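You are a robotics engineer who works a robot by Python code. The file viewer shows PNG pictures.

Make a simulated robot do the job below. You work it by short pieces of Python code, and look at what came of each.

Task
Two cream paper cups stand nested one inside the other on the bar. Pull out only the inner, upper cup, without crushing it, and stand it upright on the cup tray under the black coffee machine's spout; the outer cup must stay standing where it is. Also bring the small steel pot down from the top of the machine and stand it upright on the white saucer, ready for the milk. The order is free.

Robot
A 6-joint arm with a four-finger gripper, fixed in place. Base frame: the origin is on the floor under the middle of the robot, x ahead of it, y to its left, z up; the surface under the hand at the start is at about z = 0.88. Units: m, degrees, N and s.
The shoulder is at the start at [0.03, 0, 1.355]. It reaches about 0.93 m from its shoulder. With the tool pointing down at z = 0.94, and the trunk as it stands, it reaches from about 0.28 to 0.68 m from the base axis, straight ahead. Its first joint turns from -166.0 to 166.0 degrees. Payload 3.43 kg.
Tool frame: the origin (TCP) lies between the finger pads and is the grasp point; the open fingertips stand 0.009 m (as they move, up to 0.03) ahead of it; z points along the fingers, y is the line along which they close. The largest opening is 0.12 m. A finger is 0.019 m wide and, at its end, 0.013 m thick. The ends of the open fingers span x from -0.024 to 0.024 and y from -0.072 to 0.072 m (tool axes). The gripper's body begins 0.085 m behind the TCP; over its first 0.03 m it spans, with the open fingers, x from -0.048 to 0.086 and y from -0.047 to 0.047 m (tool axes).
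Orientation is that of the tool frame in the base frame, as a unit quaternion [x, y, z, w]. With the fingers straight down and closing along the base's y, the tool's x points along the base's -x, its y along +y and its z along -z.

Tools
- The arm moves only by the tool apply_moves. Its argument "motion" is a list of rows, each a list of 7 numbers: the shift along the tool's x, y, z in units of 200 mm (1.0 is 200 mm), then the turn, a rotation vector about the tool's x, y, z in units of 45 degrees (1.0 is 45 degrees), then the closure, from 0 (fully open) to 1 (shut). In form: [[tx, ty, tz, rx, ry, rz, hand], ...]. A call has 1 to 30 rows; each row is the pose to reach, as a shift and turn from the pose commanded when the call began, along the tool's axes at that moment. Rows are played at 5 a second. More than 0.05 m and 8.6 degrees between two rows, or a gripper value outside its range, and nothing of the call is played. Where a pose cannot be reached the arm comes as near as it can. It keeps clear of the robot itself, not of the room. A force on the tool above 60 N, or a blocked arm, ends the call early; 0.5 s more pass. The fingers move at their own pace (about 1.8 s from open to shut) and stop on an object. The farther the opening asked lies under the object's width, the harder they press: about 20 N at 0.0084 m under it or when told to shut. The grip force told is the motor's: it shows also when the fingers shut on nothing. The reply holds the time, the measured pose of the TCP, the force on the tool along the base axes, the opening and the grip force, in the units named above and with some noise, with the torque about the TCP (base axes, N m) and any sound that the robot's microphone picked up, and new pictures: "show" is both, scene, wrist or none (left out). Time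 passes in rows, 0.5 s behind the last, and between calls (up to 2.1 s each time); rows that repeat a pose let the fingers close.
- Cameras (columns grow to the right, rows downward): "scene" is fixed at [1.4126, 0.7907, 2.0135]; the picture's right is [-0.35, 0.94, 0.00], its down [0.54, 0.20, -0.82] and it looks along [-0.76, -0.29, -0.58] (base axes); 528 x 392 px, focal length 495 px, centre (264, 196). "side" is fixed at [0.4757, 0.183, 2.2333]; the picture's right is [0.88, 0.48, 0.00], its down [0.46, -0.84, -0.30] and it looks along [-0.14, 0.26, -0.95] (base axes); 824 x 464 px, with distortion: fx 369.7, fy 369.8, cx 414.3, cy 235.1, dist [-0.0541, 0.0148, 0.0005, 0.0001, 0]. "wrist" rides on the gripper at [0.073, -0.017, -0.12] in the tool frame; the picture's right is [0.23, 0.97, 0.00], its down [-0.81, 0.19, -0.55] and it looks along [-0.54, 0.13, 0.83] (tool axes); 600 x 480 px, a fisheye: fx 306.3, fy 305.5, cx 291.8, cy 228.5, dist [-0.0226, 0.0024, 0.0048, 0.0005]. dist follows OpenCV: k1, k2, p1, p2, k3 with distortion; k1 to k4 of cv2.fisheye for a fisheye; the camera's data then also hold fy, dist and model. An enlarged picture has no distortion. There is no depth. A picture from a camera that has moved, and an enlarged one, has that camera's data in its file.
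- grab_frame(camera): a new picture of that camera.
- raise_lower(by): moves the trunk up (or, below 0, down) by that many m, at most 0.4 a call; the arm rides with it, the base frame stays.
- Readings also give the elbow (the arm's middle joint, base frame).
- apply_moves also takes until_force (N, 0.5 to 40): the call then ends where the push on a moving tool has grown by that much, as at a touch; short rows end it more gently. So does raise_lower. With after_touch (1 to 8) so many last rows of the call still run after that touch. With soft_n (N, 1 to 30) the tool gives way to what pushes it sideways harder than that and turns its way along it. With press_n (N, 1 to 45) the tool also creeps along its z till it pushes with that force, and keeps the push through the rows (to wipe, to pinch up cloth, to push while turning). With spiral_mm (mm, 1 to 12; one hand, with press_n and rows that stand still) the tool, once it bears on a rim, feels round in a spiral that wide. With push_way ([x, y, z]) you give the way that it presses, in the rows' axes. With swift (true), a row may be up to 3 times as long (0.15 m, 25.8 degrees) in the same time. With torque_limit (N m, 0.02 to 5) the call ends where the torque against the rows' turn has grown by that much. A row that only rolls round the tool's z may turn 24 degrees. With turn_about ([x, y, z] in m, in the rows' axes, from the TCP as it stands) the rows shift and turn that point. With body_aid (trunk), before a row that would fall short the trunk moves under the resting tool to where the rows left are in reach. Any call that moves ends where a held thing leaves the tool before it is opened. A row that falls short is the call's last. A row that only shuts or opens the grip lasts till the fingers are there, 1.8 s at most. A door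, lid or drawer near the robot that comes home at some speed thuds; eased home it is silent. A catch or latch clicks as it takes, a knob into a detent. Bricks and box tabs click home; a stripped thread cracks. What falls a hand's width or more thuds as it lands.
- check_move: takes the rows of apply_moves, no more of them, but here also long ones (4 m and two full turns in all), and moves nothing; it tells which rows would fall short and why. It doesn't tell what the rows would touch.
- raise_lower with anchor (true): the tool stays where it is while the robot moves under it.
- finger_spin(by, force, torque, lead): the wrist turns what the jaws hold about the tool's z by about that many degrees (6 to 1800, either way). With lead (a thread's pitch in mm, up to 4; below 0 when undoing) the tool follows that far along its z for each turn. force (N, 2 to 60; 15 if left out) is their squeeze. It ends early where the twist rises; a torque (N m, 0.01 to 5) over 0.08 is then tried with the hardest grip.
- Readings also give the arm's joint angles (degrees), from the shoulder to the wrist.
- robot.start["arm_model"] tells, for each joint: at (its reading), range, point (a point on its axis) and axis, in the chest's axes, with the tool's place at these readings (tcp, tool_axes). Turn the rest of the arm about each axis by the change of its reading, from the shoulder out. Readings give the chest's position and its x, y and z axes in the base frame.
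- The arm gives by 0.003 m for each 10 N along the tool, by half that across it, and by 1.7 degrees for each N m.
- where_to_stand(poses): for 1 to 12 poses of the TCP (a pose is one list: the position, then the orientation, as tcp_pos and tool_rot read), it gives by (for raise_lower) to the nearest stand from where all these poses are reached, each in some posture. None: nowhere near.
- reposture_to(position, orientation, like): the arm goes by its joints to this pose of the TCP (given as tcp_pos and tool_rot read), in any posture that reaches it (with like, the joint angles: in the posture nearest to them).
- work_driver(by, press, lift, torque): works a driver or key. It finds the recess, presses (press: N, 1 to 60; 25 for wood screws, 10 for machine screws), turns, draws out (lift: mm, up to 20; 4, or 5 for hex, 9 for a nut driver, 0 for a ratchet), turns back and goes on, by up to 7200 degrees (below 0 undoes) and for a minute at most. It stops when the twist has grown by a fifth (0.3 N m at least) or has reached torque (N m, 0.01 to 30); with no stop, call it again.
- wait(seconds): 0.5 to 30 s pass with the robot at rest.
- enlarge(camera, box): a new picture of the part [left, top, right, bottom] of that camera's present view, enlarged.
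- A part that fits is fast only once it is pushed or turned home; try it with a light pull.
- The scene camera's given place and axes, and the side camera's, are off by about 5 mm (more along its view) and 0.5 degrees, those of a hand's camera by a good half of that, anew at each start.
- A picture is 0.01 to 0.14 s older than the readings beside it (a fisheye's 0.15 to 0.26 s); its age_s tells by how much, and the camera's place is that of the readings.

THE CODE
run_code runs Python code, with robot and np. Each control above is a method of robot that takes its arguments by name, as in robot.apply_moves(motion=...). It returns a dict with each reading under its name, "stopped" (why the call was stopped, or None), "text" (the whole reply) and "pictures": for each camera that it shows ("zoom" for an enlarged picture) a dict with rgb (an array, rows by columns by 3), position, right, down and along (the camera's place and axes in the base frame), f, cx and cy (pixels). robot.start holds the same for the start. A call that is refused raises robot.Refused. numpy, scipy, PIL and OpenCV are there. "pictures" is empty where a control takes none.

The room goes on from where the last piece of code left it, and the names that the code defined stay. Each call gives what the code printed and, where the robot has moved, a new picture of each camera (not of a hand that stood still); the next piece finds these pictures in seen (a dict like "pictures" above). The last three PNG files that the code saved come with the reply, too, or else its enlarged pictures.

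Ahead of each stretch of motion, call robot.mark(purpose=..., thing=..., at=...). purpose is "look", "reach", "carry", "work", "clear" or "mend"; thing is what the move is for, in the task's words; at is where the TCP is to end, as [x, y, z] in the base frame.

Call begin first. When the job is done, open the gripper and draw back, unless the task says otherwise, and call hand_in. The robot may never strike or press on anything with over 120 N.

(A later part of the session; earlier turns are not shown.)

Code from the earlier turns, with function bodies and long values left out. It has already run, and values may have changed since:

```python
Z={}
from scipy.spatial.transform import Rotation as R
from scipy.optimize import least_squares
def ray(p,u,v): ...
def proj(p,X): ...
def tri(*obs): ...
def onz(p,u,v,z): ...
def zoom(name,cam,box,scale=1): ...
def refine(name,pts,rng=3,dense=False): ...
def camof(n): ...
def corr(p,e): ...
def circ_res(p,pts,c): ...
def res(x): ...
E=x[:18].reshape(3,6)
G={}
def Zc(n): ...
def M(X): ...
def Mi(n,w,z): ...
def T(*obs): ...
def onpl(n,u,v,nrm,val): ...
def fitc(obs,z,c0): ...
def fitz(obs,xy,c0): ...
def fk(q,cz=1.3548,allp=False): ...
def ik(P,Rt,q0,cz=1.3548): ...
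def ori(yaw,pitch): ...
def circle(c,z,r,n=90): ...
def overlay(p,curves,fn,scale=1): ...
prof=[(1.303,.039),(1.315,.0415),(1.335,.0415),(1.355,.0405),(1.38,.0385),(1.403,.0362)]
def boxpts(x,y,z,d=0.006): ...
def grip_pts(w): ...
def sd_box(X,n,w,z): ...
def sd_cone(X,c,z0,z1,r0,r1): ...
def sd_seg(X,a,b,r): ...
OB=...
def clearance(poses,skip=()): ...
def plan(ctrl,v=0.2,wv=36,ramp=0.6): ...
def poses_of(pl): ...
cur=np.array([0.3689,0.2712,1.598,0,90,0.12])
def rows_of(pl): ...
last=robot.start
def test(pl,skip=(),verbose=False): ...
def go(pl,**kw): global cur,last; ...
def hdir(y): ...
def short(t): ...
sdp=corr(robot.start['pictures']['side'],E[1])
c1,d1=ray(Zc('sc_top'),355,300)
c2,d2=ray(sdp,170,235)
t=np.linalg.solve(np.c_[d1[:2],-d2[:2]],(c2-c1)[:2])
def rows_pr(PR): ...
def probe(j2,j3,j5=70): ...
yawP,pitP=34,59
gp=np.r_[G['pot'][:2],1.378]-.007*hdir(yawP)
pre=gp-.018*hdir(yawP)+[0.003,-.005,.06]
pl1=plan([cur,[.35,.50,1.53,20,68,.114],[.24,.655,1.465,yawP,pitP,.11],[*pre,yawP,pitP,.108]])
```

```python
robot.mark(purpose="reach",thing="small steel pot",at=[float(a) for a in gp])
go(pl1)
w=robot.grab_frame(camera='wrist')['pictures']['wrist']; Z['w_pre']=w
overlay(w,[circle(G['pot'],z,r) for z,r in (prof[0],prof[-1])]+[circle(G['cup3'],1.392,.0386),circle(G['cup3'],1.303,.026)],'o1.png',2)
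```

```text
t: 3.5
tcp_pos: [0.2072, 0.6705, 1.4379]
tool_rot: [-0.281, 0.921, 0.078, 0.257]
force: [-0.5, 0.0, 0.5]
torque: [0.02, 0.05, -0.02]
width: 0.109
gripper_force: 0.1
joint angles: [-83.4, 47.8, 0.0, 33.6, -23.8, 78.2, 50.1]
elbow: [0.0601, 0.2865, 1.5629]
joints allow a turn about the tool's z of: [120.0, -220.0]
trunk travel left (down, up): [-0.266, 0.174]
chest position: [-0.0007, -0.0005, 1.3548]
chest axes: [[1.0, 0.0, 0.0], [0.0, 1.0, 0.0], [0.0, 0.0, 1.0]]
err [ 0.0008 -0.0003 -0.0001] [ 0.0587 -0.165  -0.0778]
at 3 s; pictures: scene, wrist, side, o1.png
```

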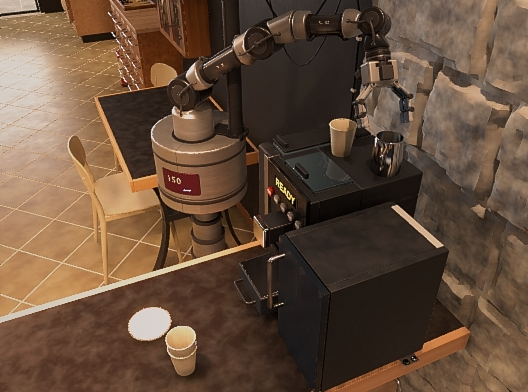

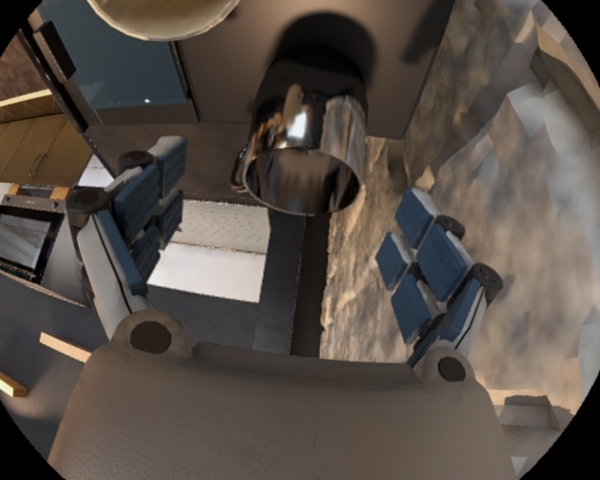

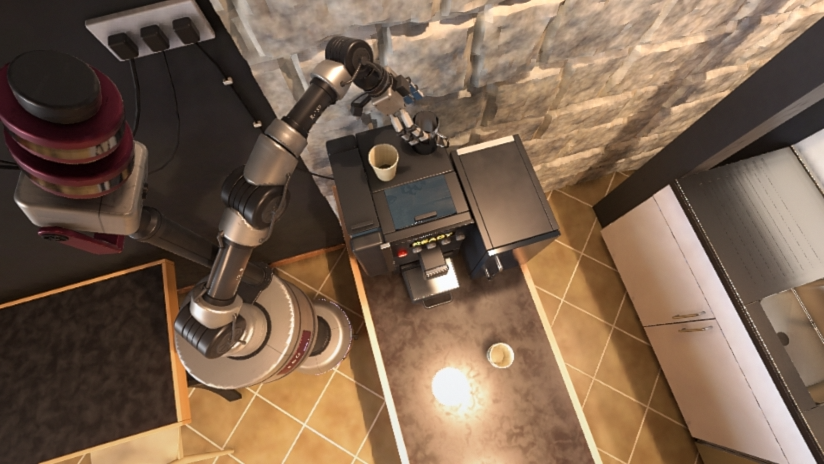

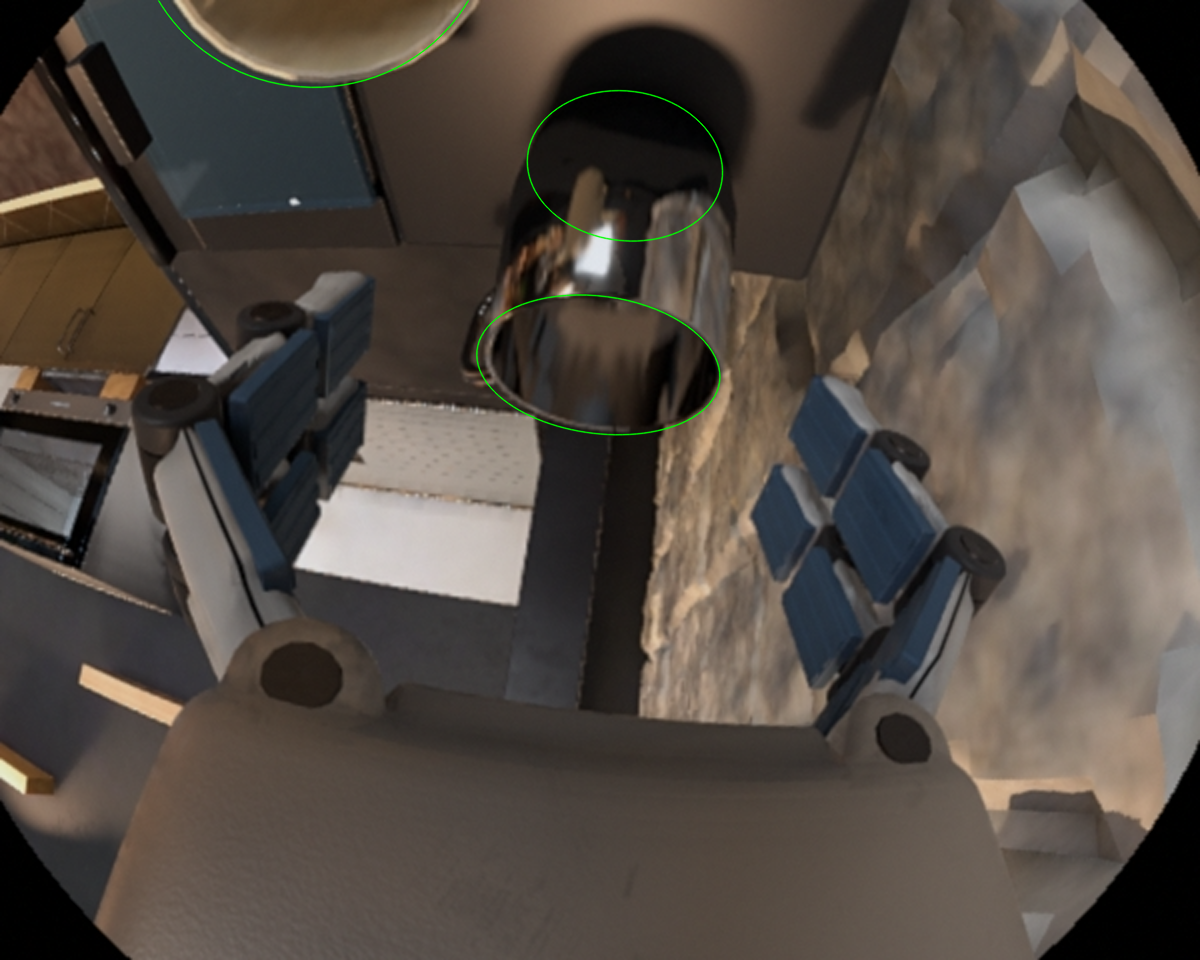

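```python
Pm=np.array(last['tcp_pos']);Rm_=R.from_quat(last['tool_rot'])
wt=dict(robot.start['pictures']['wrist'])
Ri0=ori(0,90).inv()
print(Rm_.inv().apply(w['position']-Pm),[ori(yawP,pitP).inv().apply(w[k]) for k in('right','down','along')],[Ri0.apply(wt[k]) for k in('right','down','along')])
print(ori(yawP,pitP).inv().apply(w['position']-cur[:3]),Ri0.apply(wt['position']-[0.3689,0.2712,1.598]))
wt['position']=np.array([.073,-.017,-.12])
for k in('right','down','along'): wt[k]=Ri0.apply(wt[k])
pairs=[((302,675),(903,738),(.028,.031,-.0925),(.003,.002,.003)),((175,398),(972,553),(.026,.067,-.053),(.002,.002,.003)),
((374,281),(815,378),(.0235,.0545,.013),(.0008,.0006,.003)),((368,345),(790,430),(.0055,.0545,.013),(.0008,.0006,.003)),((366,381),(777,465),(-.0055,.0545,.013),(.0008,.0006,.003)),((363,440),(751,515),(-.0235,.0545,.013),(.0008,.0006,.003))]
def f(x):
    p=corr(wt,x[:6]); r=list(x[:3]/.002)+list(x[3:6]/np.radians(.25))
    for i,(a,b,X,sg) in enumerate(pairs):
        Y=x[6+3*i:9+3*i]; r+=list((Y-X)/sg)
        r+=list((proj(p,np.array([Y*[1,-1,1],Y]))-np.array([a,b])/2).ravel()/.8)
    return np.array(r)
s=least_squares(f,np.r_[np.zeros(6),np.ravel([p[2] for p in pairs])]); EW=s.x[:6]
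print(EW[:3],np.degrees(EW[3:]),s.cost,s.x[6:].reshape(-1,3))
def wc(p):
    B=np.stack([p[k] for k in('right','down','along')],1)@np.stack([wt[k] for k in('right','down','along')],1).T
    return corr(p,np.r_[B@EW[:3],B@EW[3:]])
def fitcirc(p,pts,c0,r):
    def f(c): return np.array([np.linalg.norm(onz(p,u,v,c[2])[:2]-c[:2])-r for u,v in pts])
    s=least_squares(f,c0); return s.x,np.std(s.fun)
pts=np.array([(486,352),(505,315),(545,298),(590,294),(650,305),(700,333),(724,375),(708,408),(670,427),(620,433),(560,422),(510,394)])/2
print(fitcirc(wc(w),pts,G['pot'][:3],.0362),fitcirc(w,pts,G['pot'][:3],.0362),G['pot'])
```

```text
[ 0.0732 -0.0156 -0.1208] [array([0.2311, 0.973 , 0.0029]), array([-0.8094,  0.194 , -0.5544]), array([-0.54  ,  0.1257,  0.8323])] [array([0.231 , 0.9729, 0.0003]), array([-0.8104,  0.1926, -0.5534]), array([-0.5385,  0.1276,  0.8329])]
[ 0.0732 -0.016  -0.1203] [ 0.073  -0.0182 -0.1206]
[-0.0015  0.001   0.0003] [ 0.0985 -0.1322  0.1171] 7.5002492330406785 [[ 0.0251  0.0304 -0.0913]
 [ 0.0232  0.0676 -0.0515]
 [ 0.0229  0.0543  0.0111]
 [ 0.0058  0.0547  0.0127]
 [-0.0047  0.0549  0.0122]
 [-0.023   0.0549  0.0127]]
(array([0.2255, 0.6939, 1.4015]), np.float64(0.0005073894010220436)) (array([0.2245, 0.6927, 1.4005]), np.float64(0.0005111708716596185)) [0.2242 0.6897 1.4031 0.0362]
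at 3 s; pictures: none, as the robot has not moved
```

```python
G['pot']=np.array([.2251,.6930,1.402,.0362])
gp=np.r_[G['pot'][:2],1.376]-.007*hdir(yawP)
pl=plan([cur,[*(gp+[-.002,-.001,.025]),yawP,pitP,.106],[*gp,yawP,pitP,.098]],v=.09,ramp=.5)
pl=np.vstack([pl,[*gp,yawP,pitP,.069]])
print(clearance(poses_of(pl[:-1])))
robot.mark(purpose="reach",thing="small steel pot",at=[float(a) for a in gp])
go(pl)
zoom('sc_g','scene',[320,70,440,190],2);
```

```text
{'machine': (0.0424, 'pad', 6), 'lid': (0.0561, 'pad', 6), 'cup3': (0.0183, 'body', 6), 'pot': (0.0091, 'pad', 6), 'handle': (0.017, 'pad', 5)}
t: 6.1
tcp_pos: [0.2194, 0.6887, 1.3761]
tool_rot: [-0.279, 0.922, 0.076, 0.257]
force: [0.3, -0.6, -0.2]
torque: [-0.01, -0.02, -0.03]
width: 0.077
gripper_force: 16.5
joint angles: [-82.4, 51.1, 0.0, 38.3, -24.3, 70.7, 52.6]
elbow: [0.0695, 0.2979, 1.5452]
joints allow a turn about the tool's z of: [120.0, -220.0]
trunk travel left (down, up): [-0.266, 0.174]
chest position: [-0.0007, -0.0005, 1.3548]
chest axes: [[1.0, 0.0, 0.0], [0.0, 1.0, 0.0], [0.0, 0.0, 1.0]]
err [ 0.0001 -0.0004  0.0001] [-0.1029 -0.1824 -0.3799]
at 6 s; pictures: scene, wrist, side, sc_g.png
```

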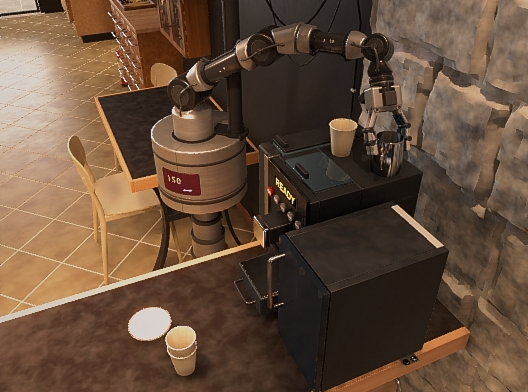

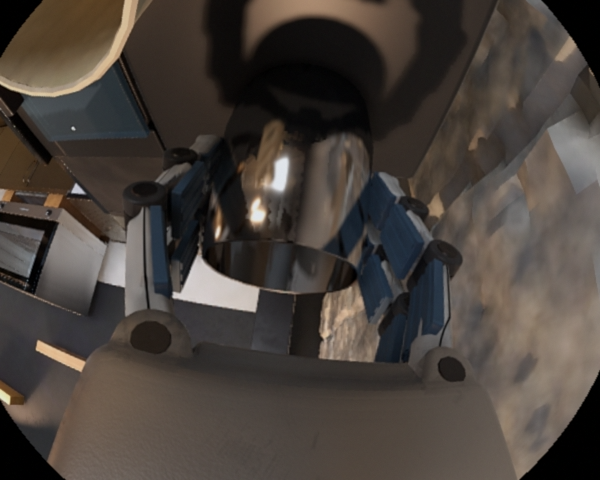

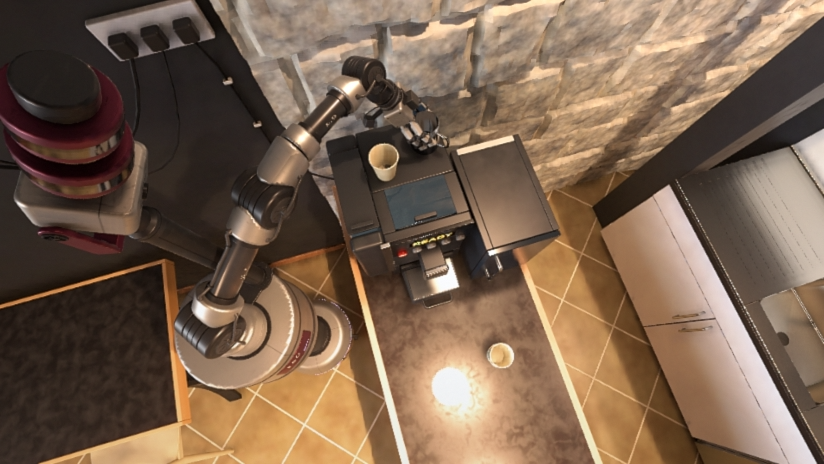

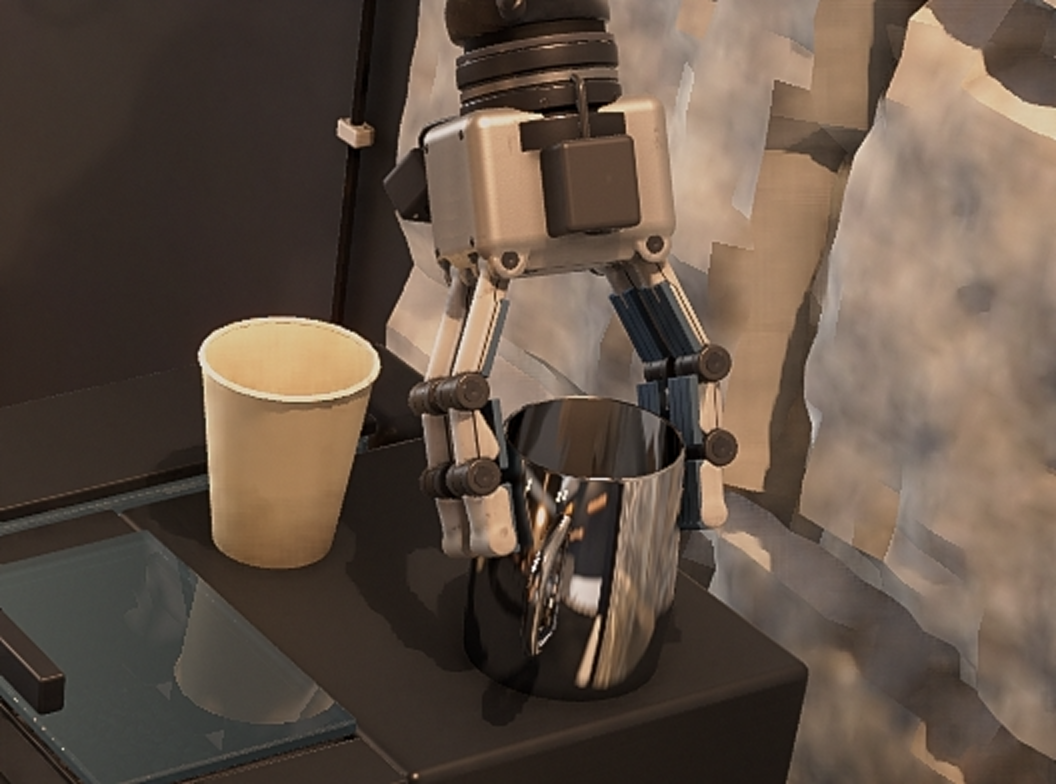

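```python
Rg=ori(yawP,pitP)
held=Rg.inv().apply(np.vstack([circle(G['pot'],z,r,30) for z,r in prof]+[[[.301,.687,1.38],[.299,.687,1.342]]])-gp)
def held_clear(pl,skip=()):
    best={}
    for i,(P,Rr,w) in enumerate(poses_of(pl)):
        X=Rr.apply(held)+P
        for k,f in OB.items():
            if k in skip: continue
            d=f(X).min()
            if k not in best or d<best[k][0]: best[k]=(round(float(d),4),i)
    return {k:v for k,v in best.items() if v[0]<0.08}
S=G['saucer']; yawS=np.degrees(np.arctan2(S[1]+.0005,S[0]-.0293))
ps=np.r_[S[:2],.893+.074]-.007*hdir(yawS); W=.069
pl=plan([cur,[gp[0]+.004,gp[1]-.006,1.44,yawP,pitP,W],[.40,.585,1.455,32,pitP,W],[.585,.33,1.40,25,pitP,W],[ps[0],ps[1],1.24,yawS,pitP,W],[ps[0],ps[1],1.10,yawS,pitP,W],[ps[0],ps[1],ps[2]+.035,yawS,pitP,W]],v=.21,ramp=.8)
test(pl,skip=('pot','handle'),verbose=True); print(held_clear(pl,('pot','handle')))
```

```text
[[  0.219   0.689   1.378  34.     59.    -82.     51.     39.    -24.     71.     52.   ]
 [  0.222   0.687   1.391  34.     59.    -82.     51.     36.    -24.     73.     51.   ]
 [  0.233   0.679   1.415  34.     59.    -81.     50.     33.    -23.     76.     49.   ]
 [  0.261   0.662   1.436  34.     59.    -78.     48.     34.    -22.     76.     46.   ]
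 [  0.296   0.643   1.446  33.     59.    -74.     45.     38.    -21.     74.     43.   ]
 [  0.332   0.622   1.449  33.     59.    -71.     42.     42.    -20.     71.     40.   ]
 [  0.365   0.598   1.449  32.     59.    -67.     39.     47.    -18.     68.     38.   ]
 [  0.396   0.571   1.447  32.     59.    -63.     36.     53.    -17.     65.     35.   ]
 [  0.425   0.541   1.443  31.     59.    -59.     34.     58.    -16.     61.     33.   ]
 [  0.451   0.51    1.438  30.     59.    -55.     31.     63.    -15.     58.     30.   ]
 [  0.477   0.479   1.432  29.     59.    -51.     29.     67.    -14.     55.     27.   ]
 [  0.501   0.446   1.425  28.     59.    -47.     28.     71.    -12.     52.     24.   ]
 [  0.523   0.412   1.416  27.     59.    -43.     27.     74.    -11.     50.     21.   ]
 [  0.544   0.379   1.404  26.     59.    -39.     26.     78.     -9.     47.     17.   ]
 [  0.563   0.345   1.39   25.     59.    -35.     25.     81.     -8.     43.     14.   ]
 [  0.579   0.311   1.373  23.     59.    -31.     25.     84.     -6.     40.     12.   ]
 [  0.592   0.277   1.353  21.     59.    -27.     25.     88.     -5.     36.      9.   ]
 [  0.601   0.244   1.33   20.     59.    -24.     26.     91.     -4.     32.      7.   ]
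 [  0.607   0.213   1.304  18.     59.    -21.     26.     95.     -4.     28.      6.   ]
 [  0.613   0.184   1.276  16.     59.    -18.     28.     98.     -3.     23.      4.   ]
 [  0.618   0.158   1.244  14.     59.    -15.     30.    101.     -2.     18.      3.   ]
 [  0.621   0.14    1.207  13.     59.    -13.     34.    102.     -1.     13.      1.   ]
 [  0.623   0.133   1.167  13.     59.    -13.     38.    103.      0.      8.     -0.   ]
 [  0.623   0.133   1.126  13.     59.    -13.     43.    103.      0.      3.     -0.   ]
 [  0.623   0.133   1.084  13.     59.    -13.     48.    103.     -1.     -2.      1.   ]
 [  0.623   0.133   1.045  13.     59.    -13.     53.    101.     -0.     -5.      0.   ]
 [  0.623   0.133   1.017  13.     59.    -13.     57.    100.     -0.     -8.      0.   ]
 [  0.623   0.133   1.004  13.     59.    -13.     59.     99.     -0.     -9.      0.   ]
 [  0.623   0.133   1.002  13.     59.    -13.     59.     99.     -0.     -9.      0.   ]]
rows 29 ik err 0.0 max dq [4.1 5.2 0.  5.4 1.5 5.3 3.2] end [-12.6  59.3   0.   98.7  -0.1  -9.    0.1]
{'machine': (0.0381, 'pad', 0), 'cup3': (0.0201, 'body', 0)}
every row is in reach
{'machine': (0.0, 0), 'lid': (0.0353, 9), 'fridge': (0.057, 0), 'bar': (0.044, 28), 'cup3': (0.0635, 2)}
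at 6 s; pictures: scene, wrist, side
```

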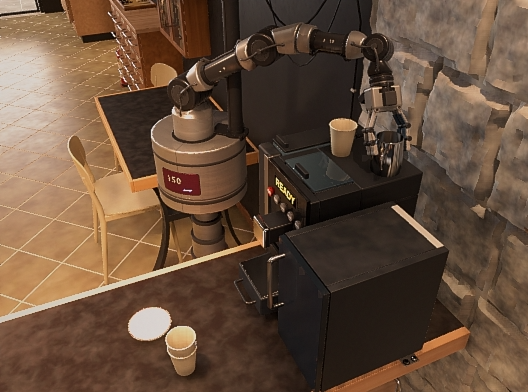

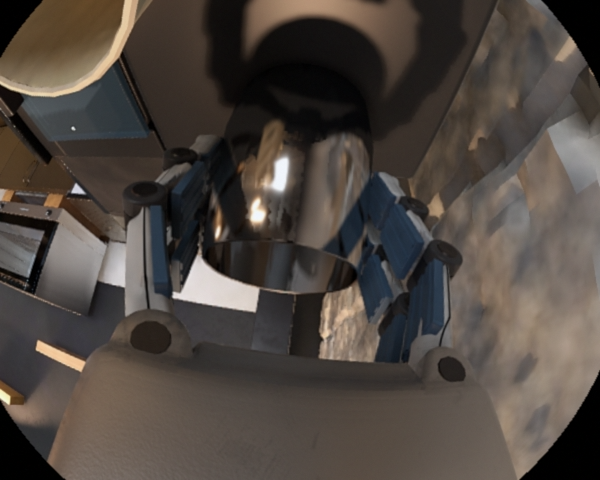

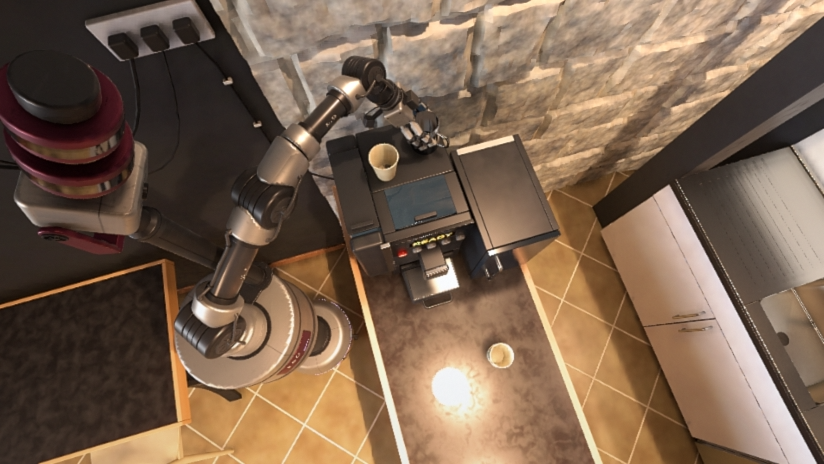

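```python
pl=plan([cur,[gp[0]+.004,gp[1]-.006,1.44,yawP,pitP,W],[.40,.585,1.455,32,pitP,W],[.585,.33,1.40,25,pitP,W],[ps[0],ps[1],1.24,yawS,pitP,W],[ps[0],ps[1],1.10,yawS,pitP,W],[ps[0],ps[1],ps[2]+.024,yawS,pitP,W]],v=.21,ramp=.8)
print(len(pl))
robot.mark(purpose="carry",thing="small steel pot",at=[float(a) for a in ps])
go(pl)
w=robot.grab_frame(camera='wrist')['pictures']['wrist']; Z['w_sau']=w
overlay(wc(w),[circle(S,S[2],S[3]),circle(G['inner'],G['inner'][2],.0384),circle(G['outer'],G['outer'][2],.0384),circle(G['outer'],.885,.027),ori(yawS,pitP).apply(held[:30])+cur[:3],ori(yawS,pitP).apply(held[150:180])+cur[:3]],'o1.png',2)
```

```text
29
t: 12.2
tcp_pos: [0.6205, 0.1338, 0.9907]
tool_rot: [-0.106, 0.958, 0.031, 0.266]
force: [0.1, 0.0, -2.1]
torque: [-0.01, -0.01, 0.04]
width: 0.077
gripper_force: 16.6
joint angles: [-12.7, 60.9, 0.0, 97.9, -0.8, -9.9, 0.8]
elbow: [0.3487, 0.0704, 1.4934]
joints allow a turn about the tool's z of: [170.0, -170.0]
trunk travel left (down, up): [-0.266, 0.174]
chest position: [-0.0006, -0.0005, 1.3548]
chest axes: [[1.0, 0.0, 0.0], [0.0, 1.0, 0.0], [0.0, 0.0, 1.0]]
err [-0.002   0.001  -0.0003] [ 0.1799 -0.0159  0.0104]
at 12 s; pictures: scene, wrist, side, o1.png
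```

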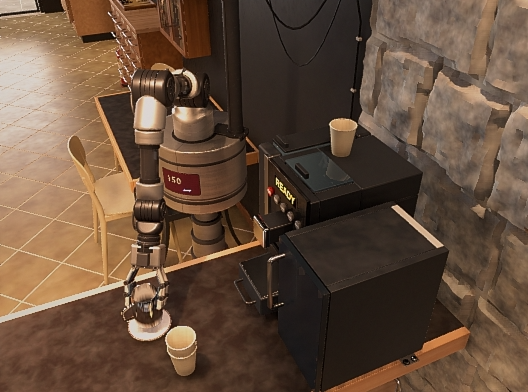

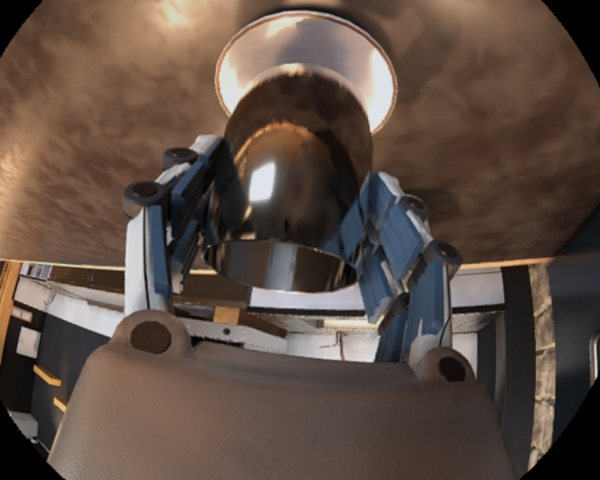

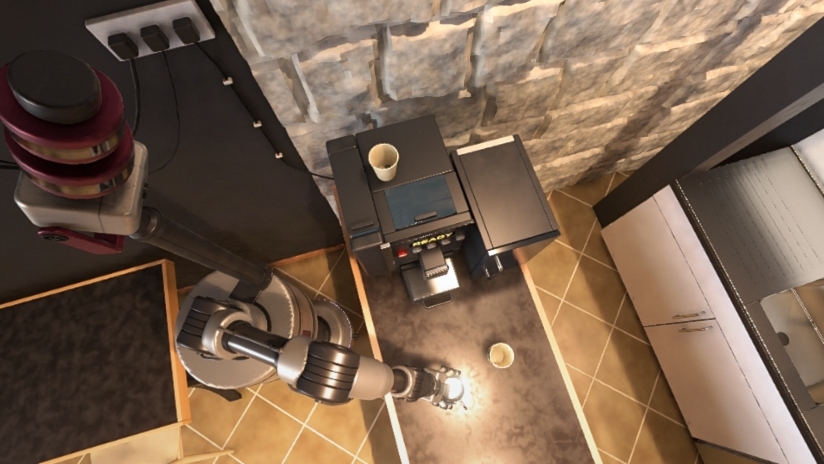

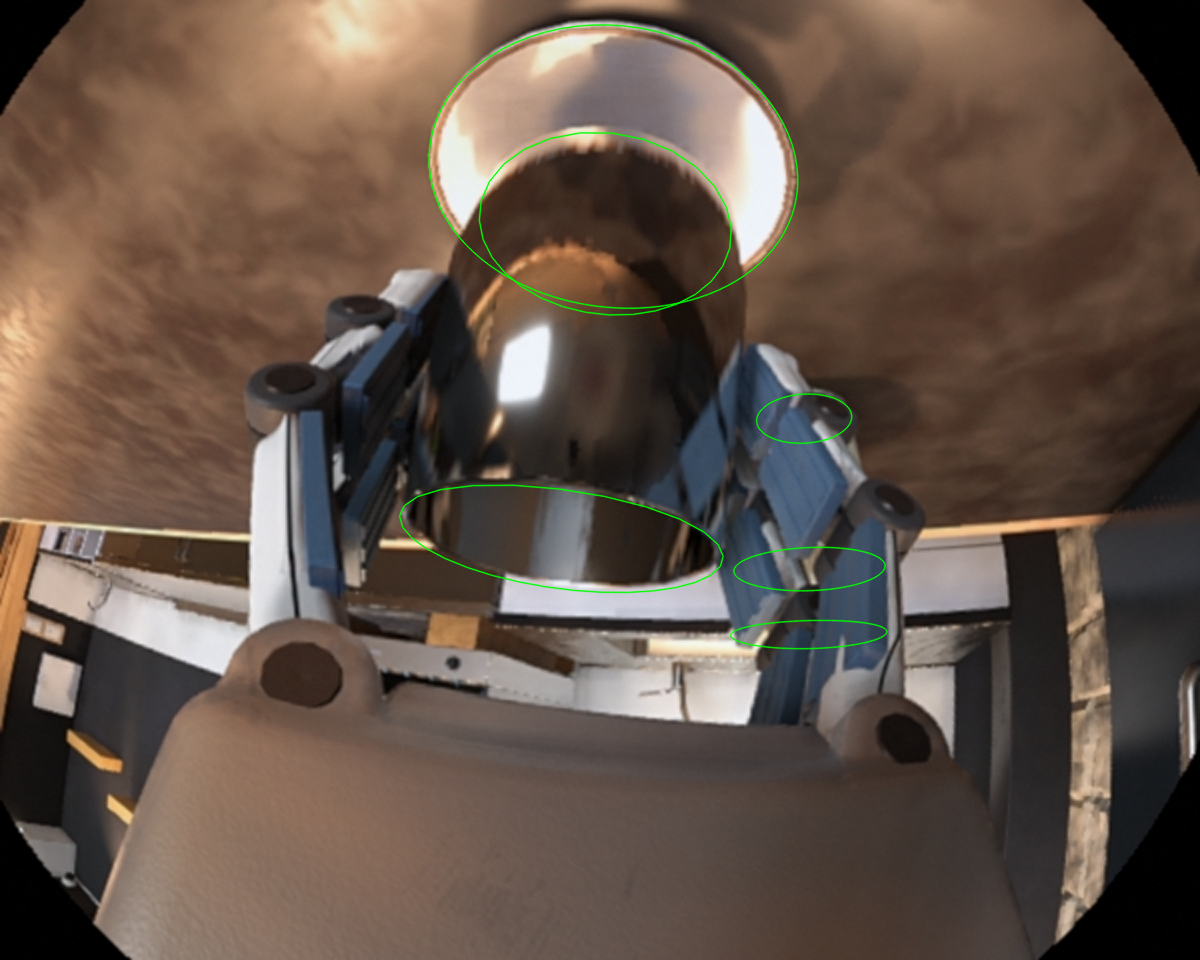

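```python
pl=np.array([[cur[0]+.0007,cur[1]-.0005,z,yawS,pitP,W] for z in (.987,.982,.977,.973,.970,.968,.966,.964,.962,.960,.958)])
go(pl,until_force=2.5)
zoom('sc_g','scene',[105,270,215,380],2);
```

```text
t: 14.6
tcp_pos: [0.622, 0.1324, 0.9642]
tool_rot: [-0.107, 0.958, 0.031, 0.266]
force: [0.5, 0.0, -0.9]
torque: [0.0, 0.09, -0.01]
width: 0.077
gripper_force: 15.5
joint angles: [-12.5, 64.8, 0.0, 95.7, -1.1, -11.4, 0.9]
elbow: [0.3627, 0.0725, 1.4727]
joints allow a turn about the tool's z of: [170.0, -170.0]
trunk travel left (down, up): [-0.266, 0.174]
chest position: [-0.0007, -0.0005, 1.3548]
chest axes: [[1.0, 0.0, 0.0], [0.0, 1.0, 0.0], [0.0, 0.0, 1.0]]
stopped in row 9: the force on the tool changed by as much as was asked; the commanded pose now lies on the row's line, as far along as the tool got
err [-0.0012  0.0001  0.0062] [ 0.1494 -0.0193  0.1201]
at 15 s; pictures: scene, wrist, side, sc_g.png
```

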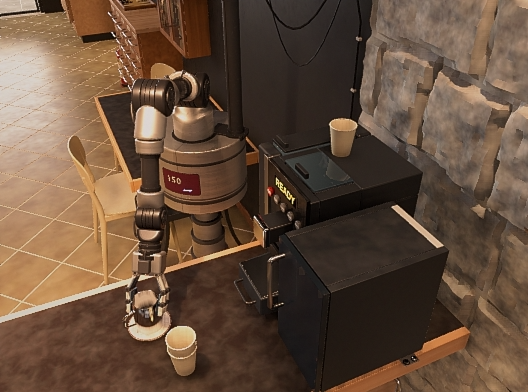

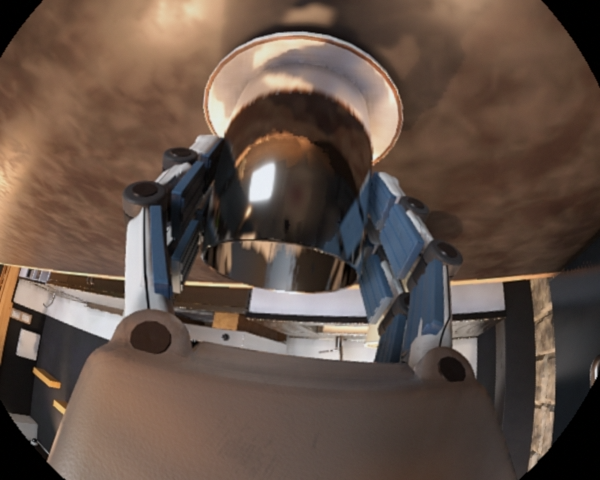

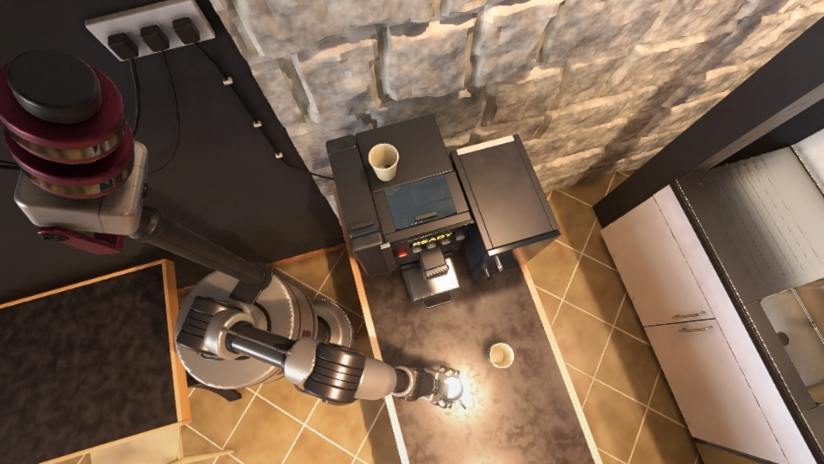

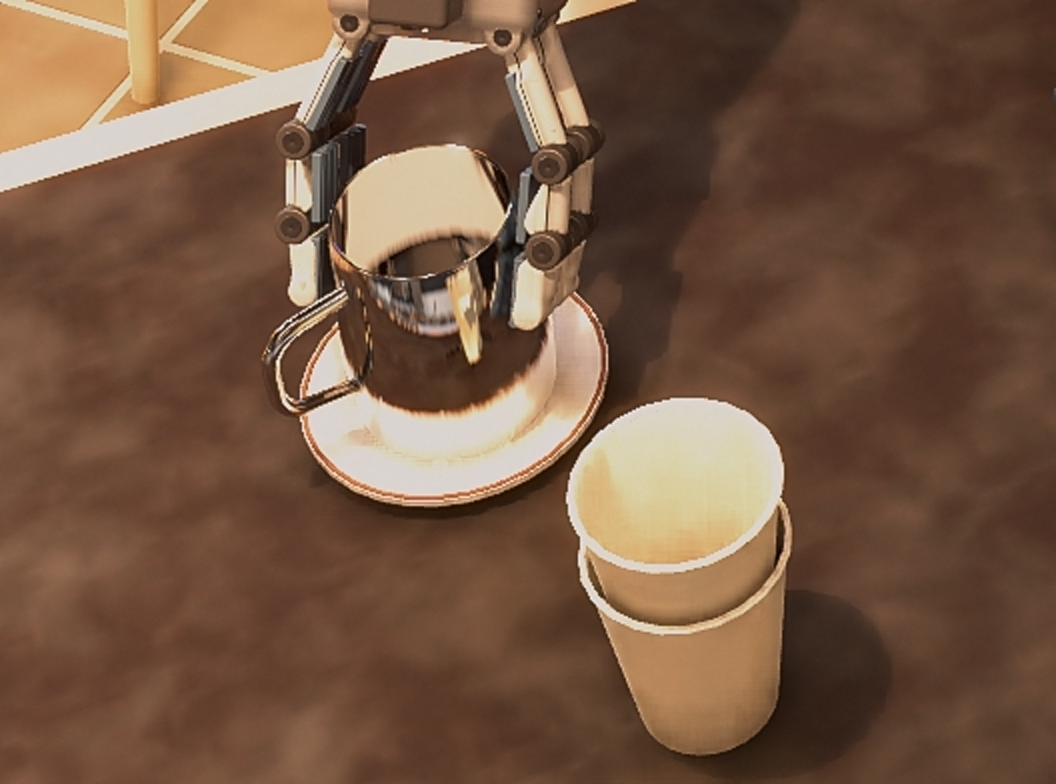

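```python
cur[2]=0.9643; cur[0]-=.0008
OB['pot']=lambda X:sd_cone(X,S,.891,.991,.044,.0365)
h_=np.r_[S[:2],0]+.074*hdir(-26)
OB['handle']=lambda X:np.minimum(sd_seg(X,np.r_[S[:2],.974]+.04*hdir(-26),h_+[0,0,.968],.005),sd_seg(X,h_+[0,0,.968],h_+[0,0,.932],.005))
yawC,pitC=17,18
gc=np.r_[G['inner'][:2],1.006]-.007*hdir(yawC)
preC=gc-.062*hdir(yawC)+[0,0,.03]
op=np.r_[cur[:5],.104]
plA=plan([op,[cur[0]-.018,cur[1]-.004,1.055,yawS,52,.104],[.625,.225,1.075,15,28,.104],[*preC,yawC,pitC,.104]],v=.15,wv=30)
test(np.vstack([op,plA]),verbose=True)
print(clearance([(gc+(preC-gc)*t,ori(yawC,pitC),.10) for t in np.linspace(0,1,8)]))
```

```text
[[  0.622   0.132   0.964  13.     59.    -13.     65.     96.     -0.    -12.      0.   ]
 [  0.622   0.132   0.967  13.     59.    -13.     64.     96.     -0.    -12.      0.   ]
 [  0.619   0.132   0.98   13.     58.    -13.     62.     99.     -0.    -13.      0.   ]
 [  0.615   0.134   1.005  13.     55.    -13.     59.    103.      0.    -17.     -0.   ]
 [  0.612   0.14    1.032  13.     51.    -14.     55.    108.      1.    -21.     -1.   ]
 [  0.611   0.154   1.054  13.     46.    -16.     53.    111.      3.    -28.     -1.   ]
 [  0.614   0.174   1.064  14.     41.    -18.     54.    112.      5.    -36.     -2.   ]
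 [  0.62    0.197   1.067  14.     35.    -20.     56.    112.      7.    -43.     -2.   ]
 [  0.628   0.221   1.064  15.     30.    -23.     60.    109.      9.    -49.     -2.   ]
 [  0.638   0.245   1.056  16.     24.    -25.     65.    105.     10.    -55.     -2.   ]
 [  0.647   0.265   1.044  17.     20.    -27.     69.    100.     11.    -59.     -2.   ]
 [  0.653   0.276   1.037  17.     18.    -28.     72.     96.     12.    -61.     -2.   ]
 [  0.654   0.278   1.036  17.     18.    -28.     73.     96.     12.    -61.     -2.   ]]
rows 13 ik err 0.0 max dq [2.6 4.8 0.  5.1 2.1 7.3 0.7] end [-27.7  72.6   0.   95.9  11.6 -60.7  -2.4]
{'bar': (0.0527, 'pad', 0), 'pot': (0.0118, 'pad', 0), 'handle': (0.0235, 'pad', 1), 'outer': (0.0545, 'pad', 12), 'inner': (0.042, 'pad', 12)}
every row is in reach
{'bar': (0.0562, 'body', 0), 'pot': (0.0374, 'knuckle', 4), 'outer': (0.0125, 'pad', 0), 'inner': (0.0131, 'pad', 1)}
at 15 s; pictures: scene, wrist, side
```

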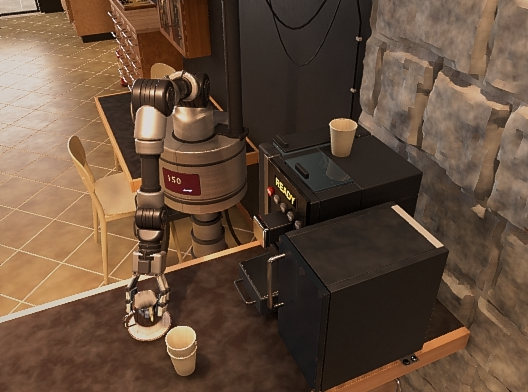

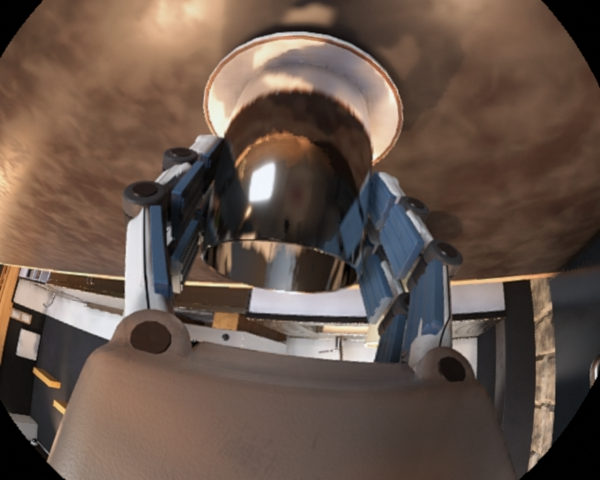

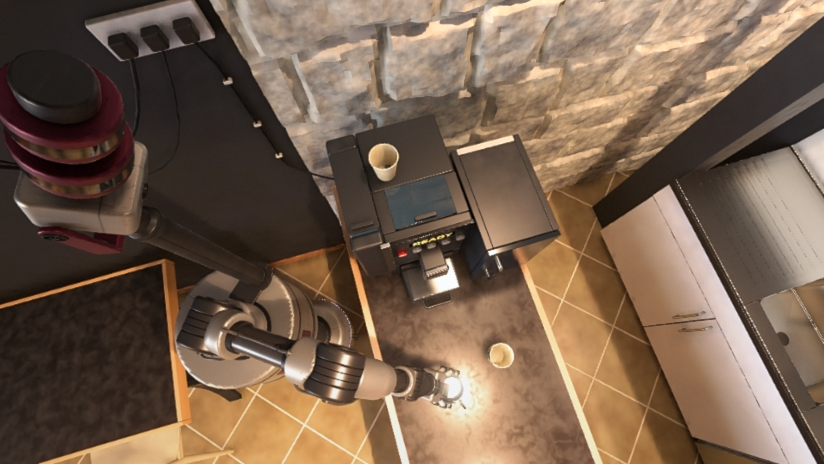

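```python
up1=[cur[0]-.012,cur[1]+.001,1.035,yawS,52,.104]
plA=np.vstack([op,plan([op,up1],v=.15,wv=30,ramp=.4)])
plB=plan([up1,[.612,.175,1.068,14,38,.104],[.635,.245,1.06,16,24,.104],[*preC,yawC,pitC,.102]],v=.16,wv=33,ramp=.5)
print(clearance(poses_of(plA)),clearance(poses_of(plB)))
robot.mark(purpose="clear",thing="small steel pot",at=[float(a) for a in up1[:3]])
go(plA)
if last['stopped'] is None:
    robot.mark(purpose="reach",thing="inner paper cup",at=[float(a) for a in gc])
    go(plB)
w=robot.grab_frame(camera='wrist')['pictures']['wrist']; Z['w_cup']=w
overlay(wc(w),[circle(S,S[2],S[3]),circle(G['inner'],G['inner'][2],.0384),circle(G['outer'],G['outer'][2],.0384),circle(G['outer'],.885,.027)],'o1.png',2)
```

```text
{'bar': (0.0527, 'pad', 0), 'pot': (0.0118, 'pad', 0), 'handle': (0.023, 'pad', 1)} {'pot': (0.0247, 'pad', 0), 'outer': (0.0534, 'pad', 8), 'inner': (0.0407, 'pad', 8)}
t: 16.6
tcp_pos: [0.6118, 0.1334, 1.0362]
tool_rot: [-0.106, 0.94, 0.037, 0.323]
force: [0.3, 0.4, -0.7]
torque: [-0.02, 0.01, 0.0]
width: 0.104
gripper_force: 0.1
joint angles: [-13.0, 54.4, 0.0, 107.8, 0.6, -20.1, -0.4]
elbow: [0.332, 0.0704, 1.5343]
joints allow a turn about the tool's z of: [170.0, -170.0]
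trunk travel left (down, up): [-0.266, 0.174]
chest position: [-0.0006, -0.0006, 1.3548]
chest axes: [[1.0, 0.0, -0.0001], [0.0, 1.0, 0.0001], [0.0001, -0.0001, 1.0]]
err [0.0014 0.0001 0.0012] [0.046  0.0779 0.2239]
t: 18.7
tcp_pos: [0.6535, 0.278, 1.038]
tool_rot: [-0.12, 0.8, 0.087, 0.581]
force: [0.1, 0.2, 0.6]
torque: [0.0, 0.02, -0.03]
width: 0.1012
gripper_force: 0.0
joint angles: [-27.7, 72.5, 0.0, 95.9, 11.7, -60.6, -2.5]
elbow: [0.337, 0.1613, 1.4267]
joints allow a turn about the tool's z of: [170.0, -170.0]
trunk travel left (down, up): [-0.266, 0.174]
chest position: [-0.0007, -0.0006, 1.3548]
chest axes: [[1.0, 0.0, 0.0], [0.0, 1.0, 0.0001], [0.0, -0.0001, 1.0]]
err [-0.0004  0.0003  0.002 ] [-0.0202  0.0189  0.0515]
at 19 s; pictures: scene, wrist, side, o1.png
```

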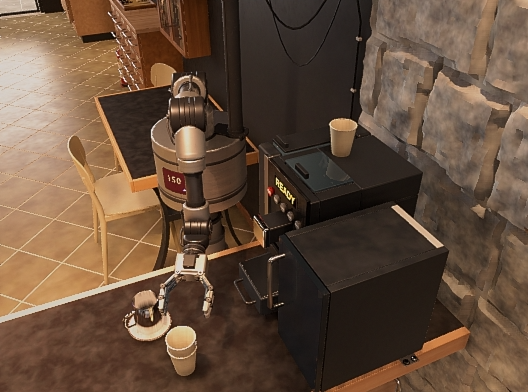

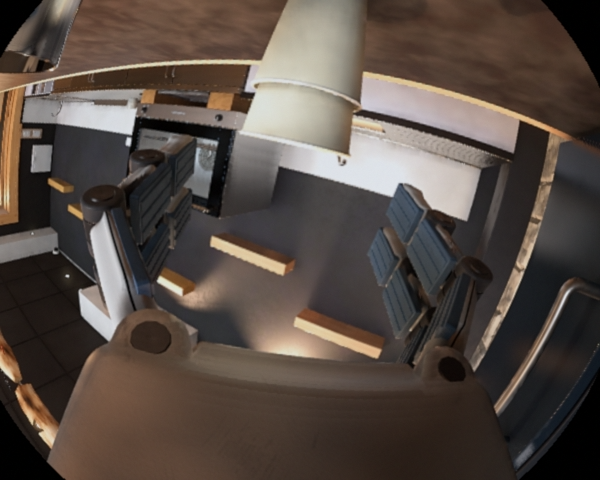

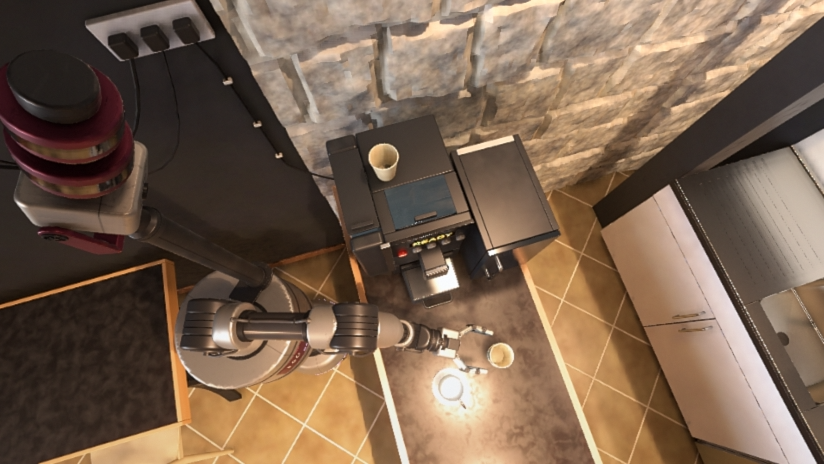

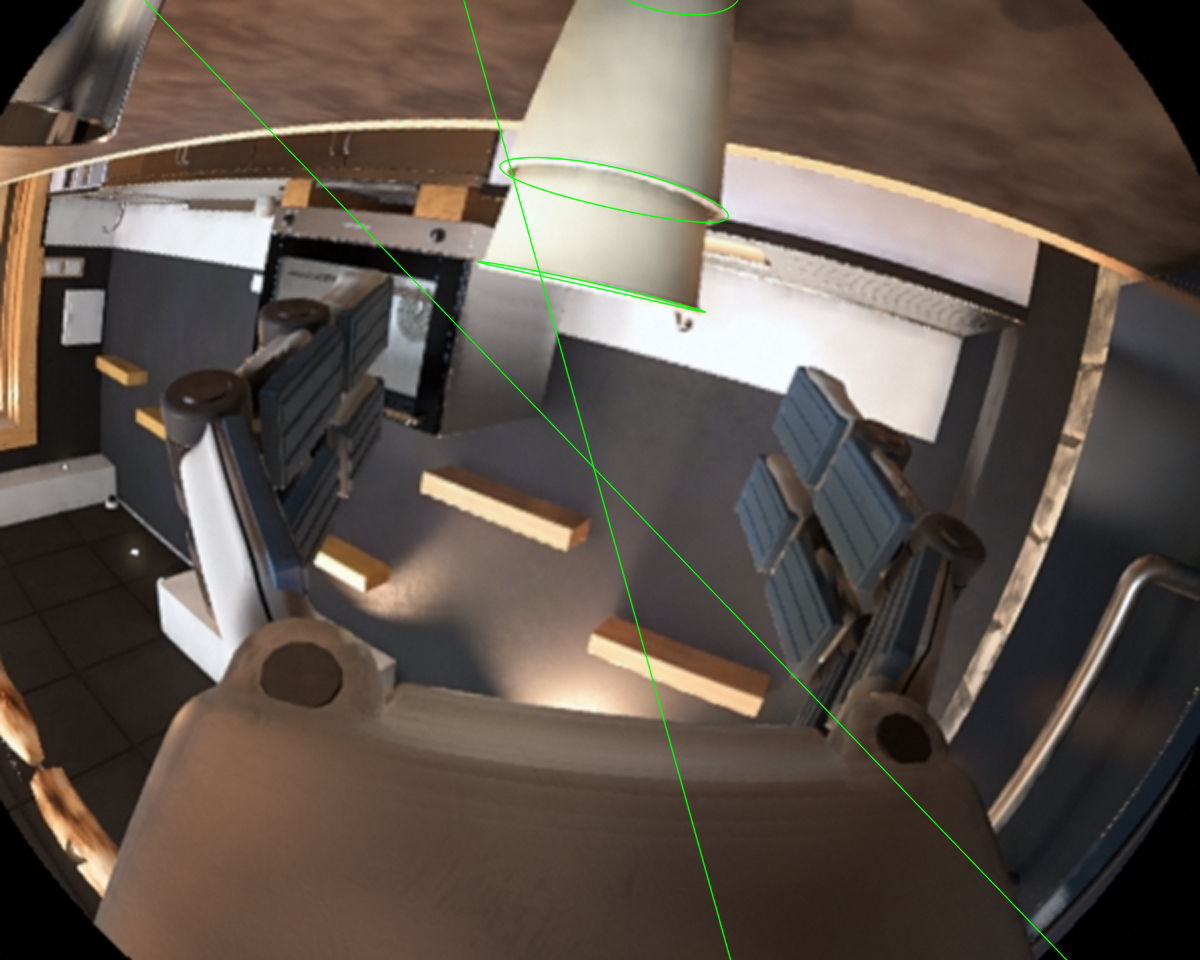

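```python
def avgpose(p,n=8):
    L=[robot.grab_frame(camera='wrist')['pictures']['wrist'] for _ in range(n)]+[p]
    q=dict(p)
    for k in('position','right','down','along'): q[k]=np.mean([l[k] for l in L],0)
    return q
p=zoom('w_c2','wrist',[225,55,380,175],1.8); p=avgpose(p); Z['w_c2']=p
print('tcp from cam',p['position']-ori(yawC,pitC).apply([.073,-.017,-.12]),cur[:3])
I=G['inner']
overlay(wc(p),[circle(I,I[2],.0384),circle(I,.9715,.0384),circle(I,.995,.0358),circle(I,.985,.0345)],'o1.png',1)
zoom('sc_g','scene',[105,245,235,380],2);
```

```text
tcp from cam [0.655  0.2775 1.0389] [0.6539 0.2777 1.036 ]
at 19 s; pictures: w_c2.png, o1.png, sc_g.png
```

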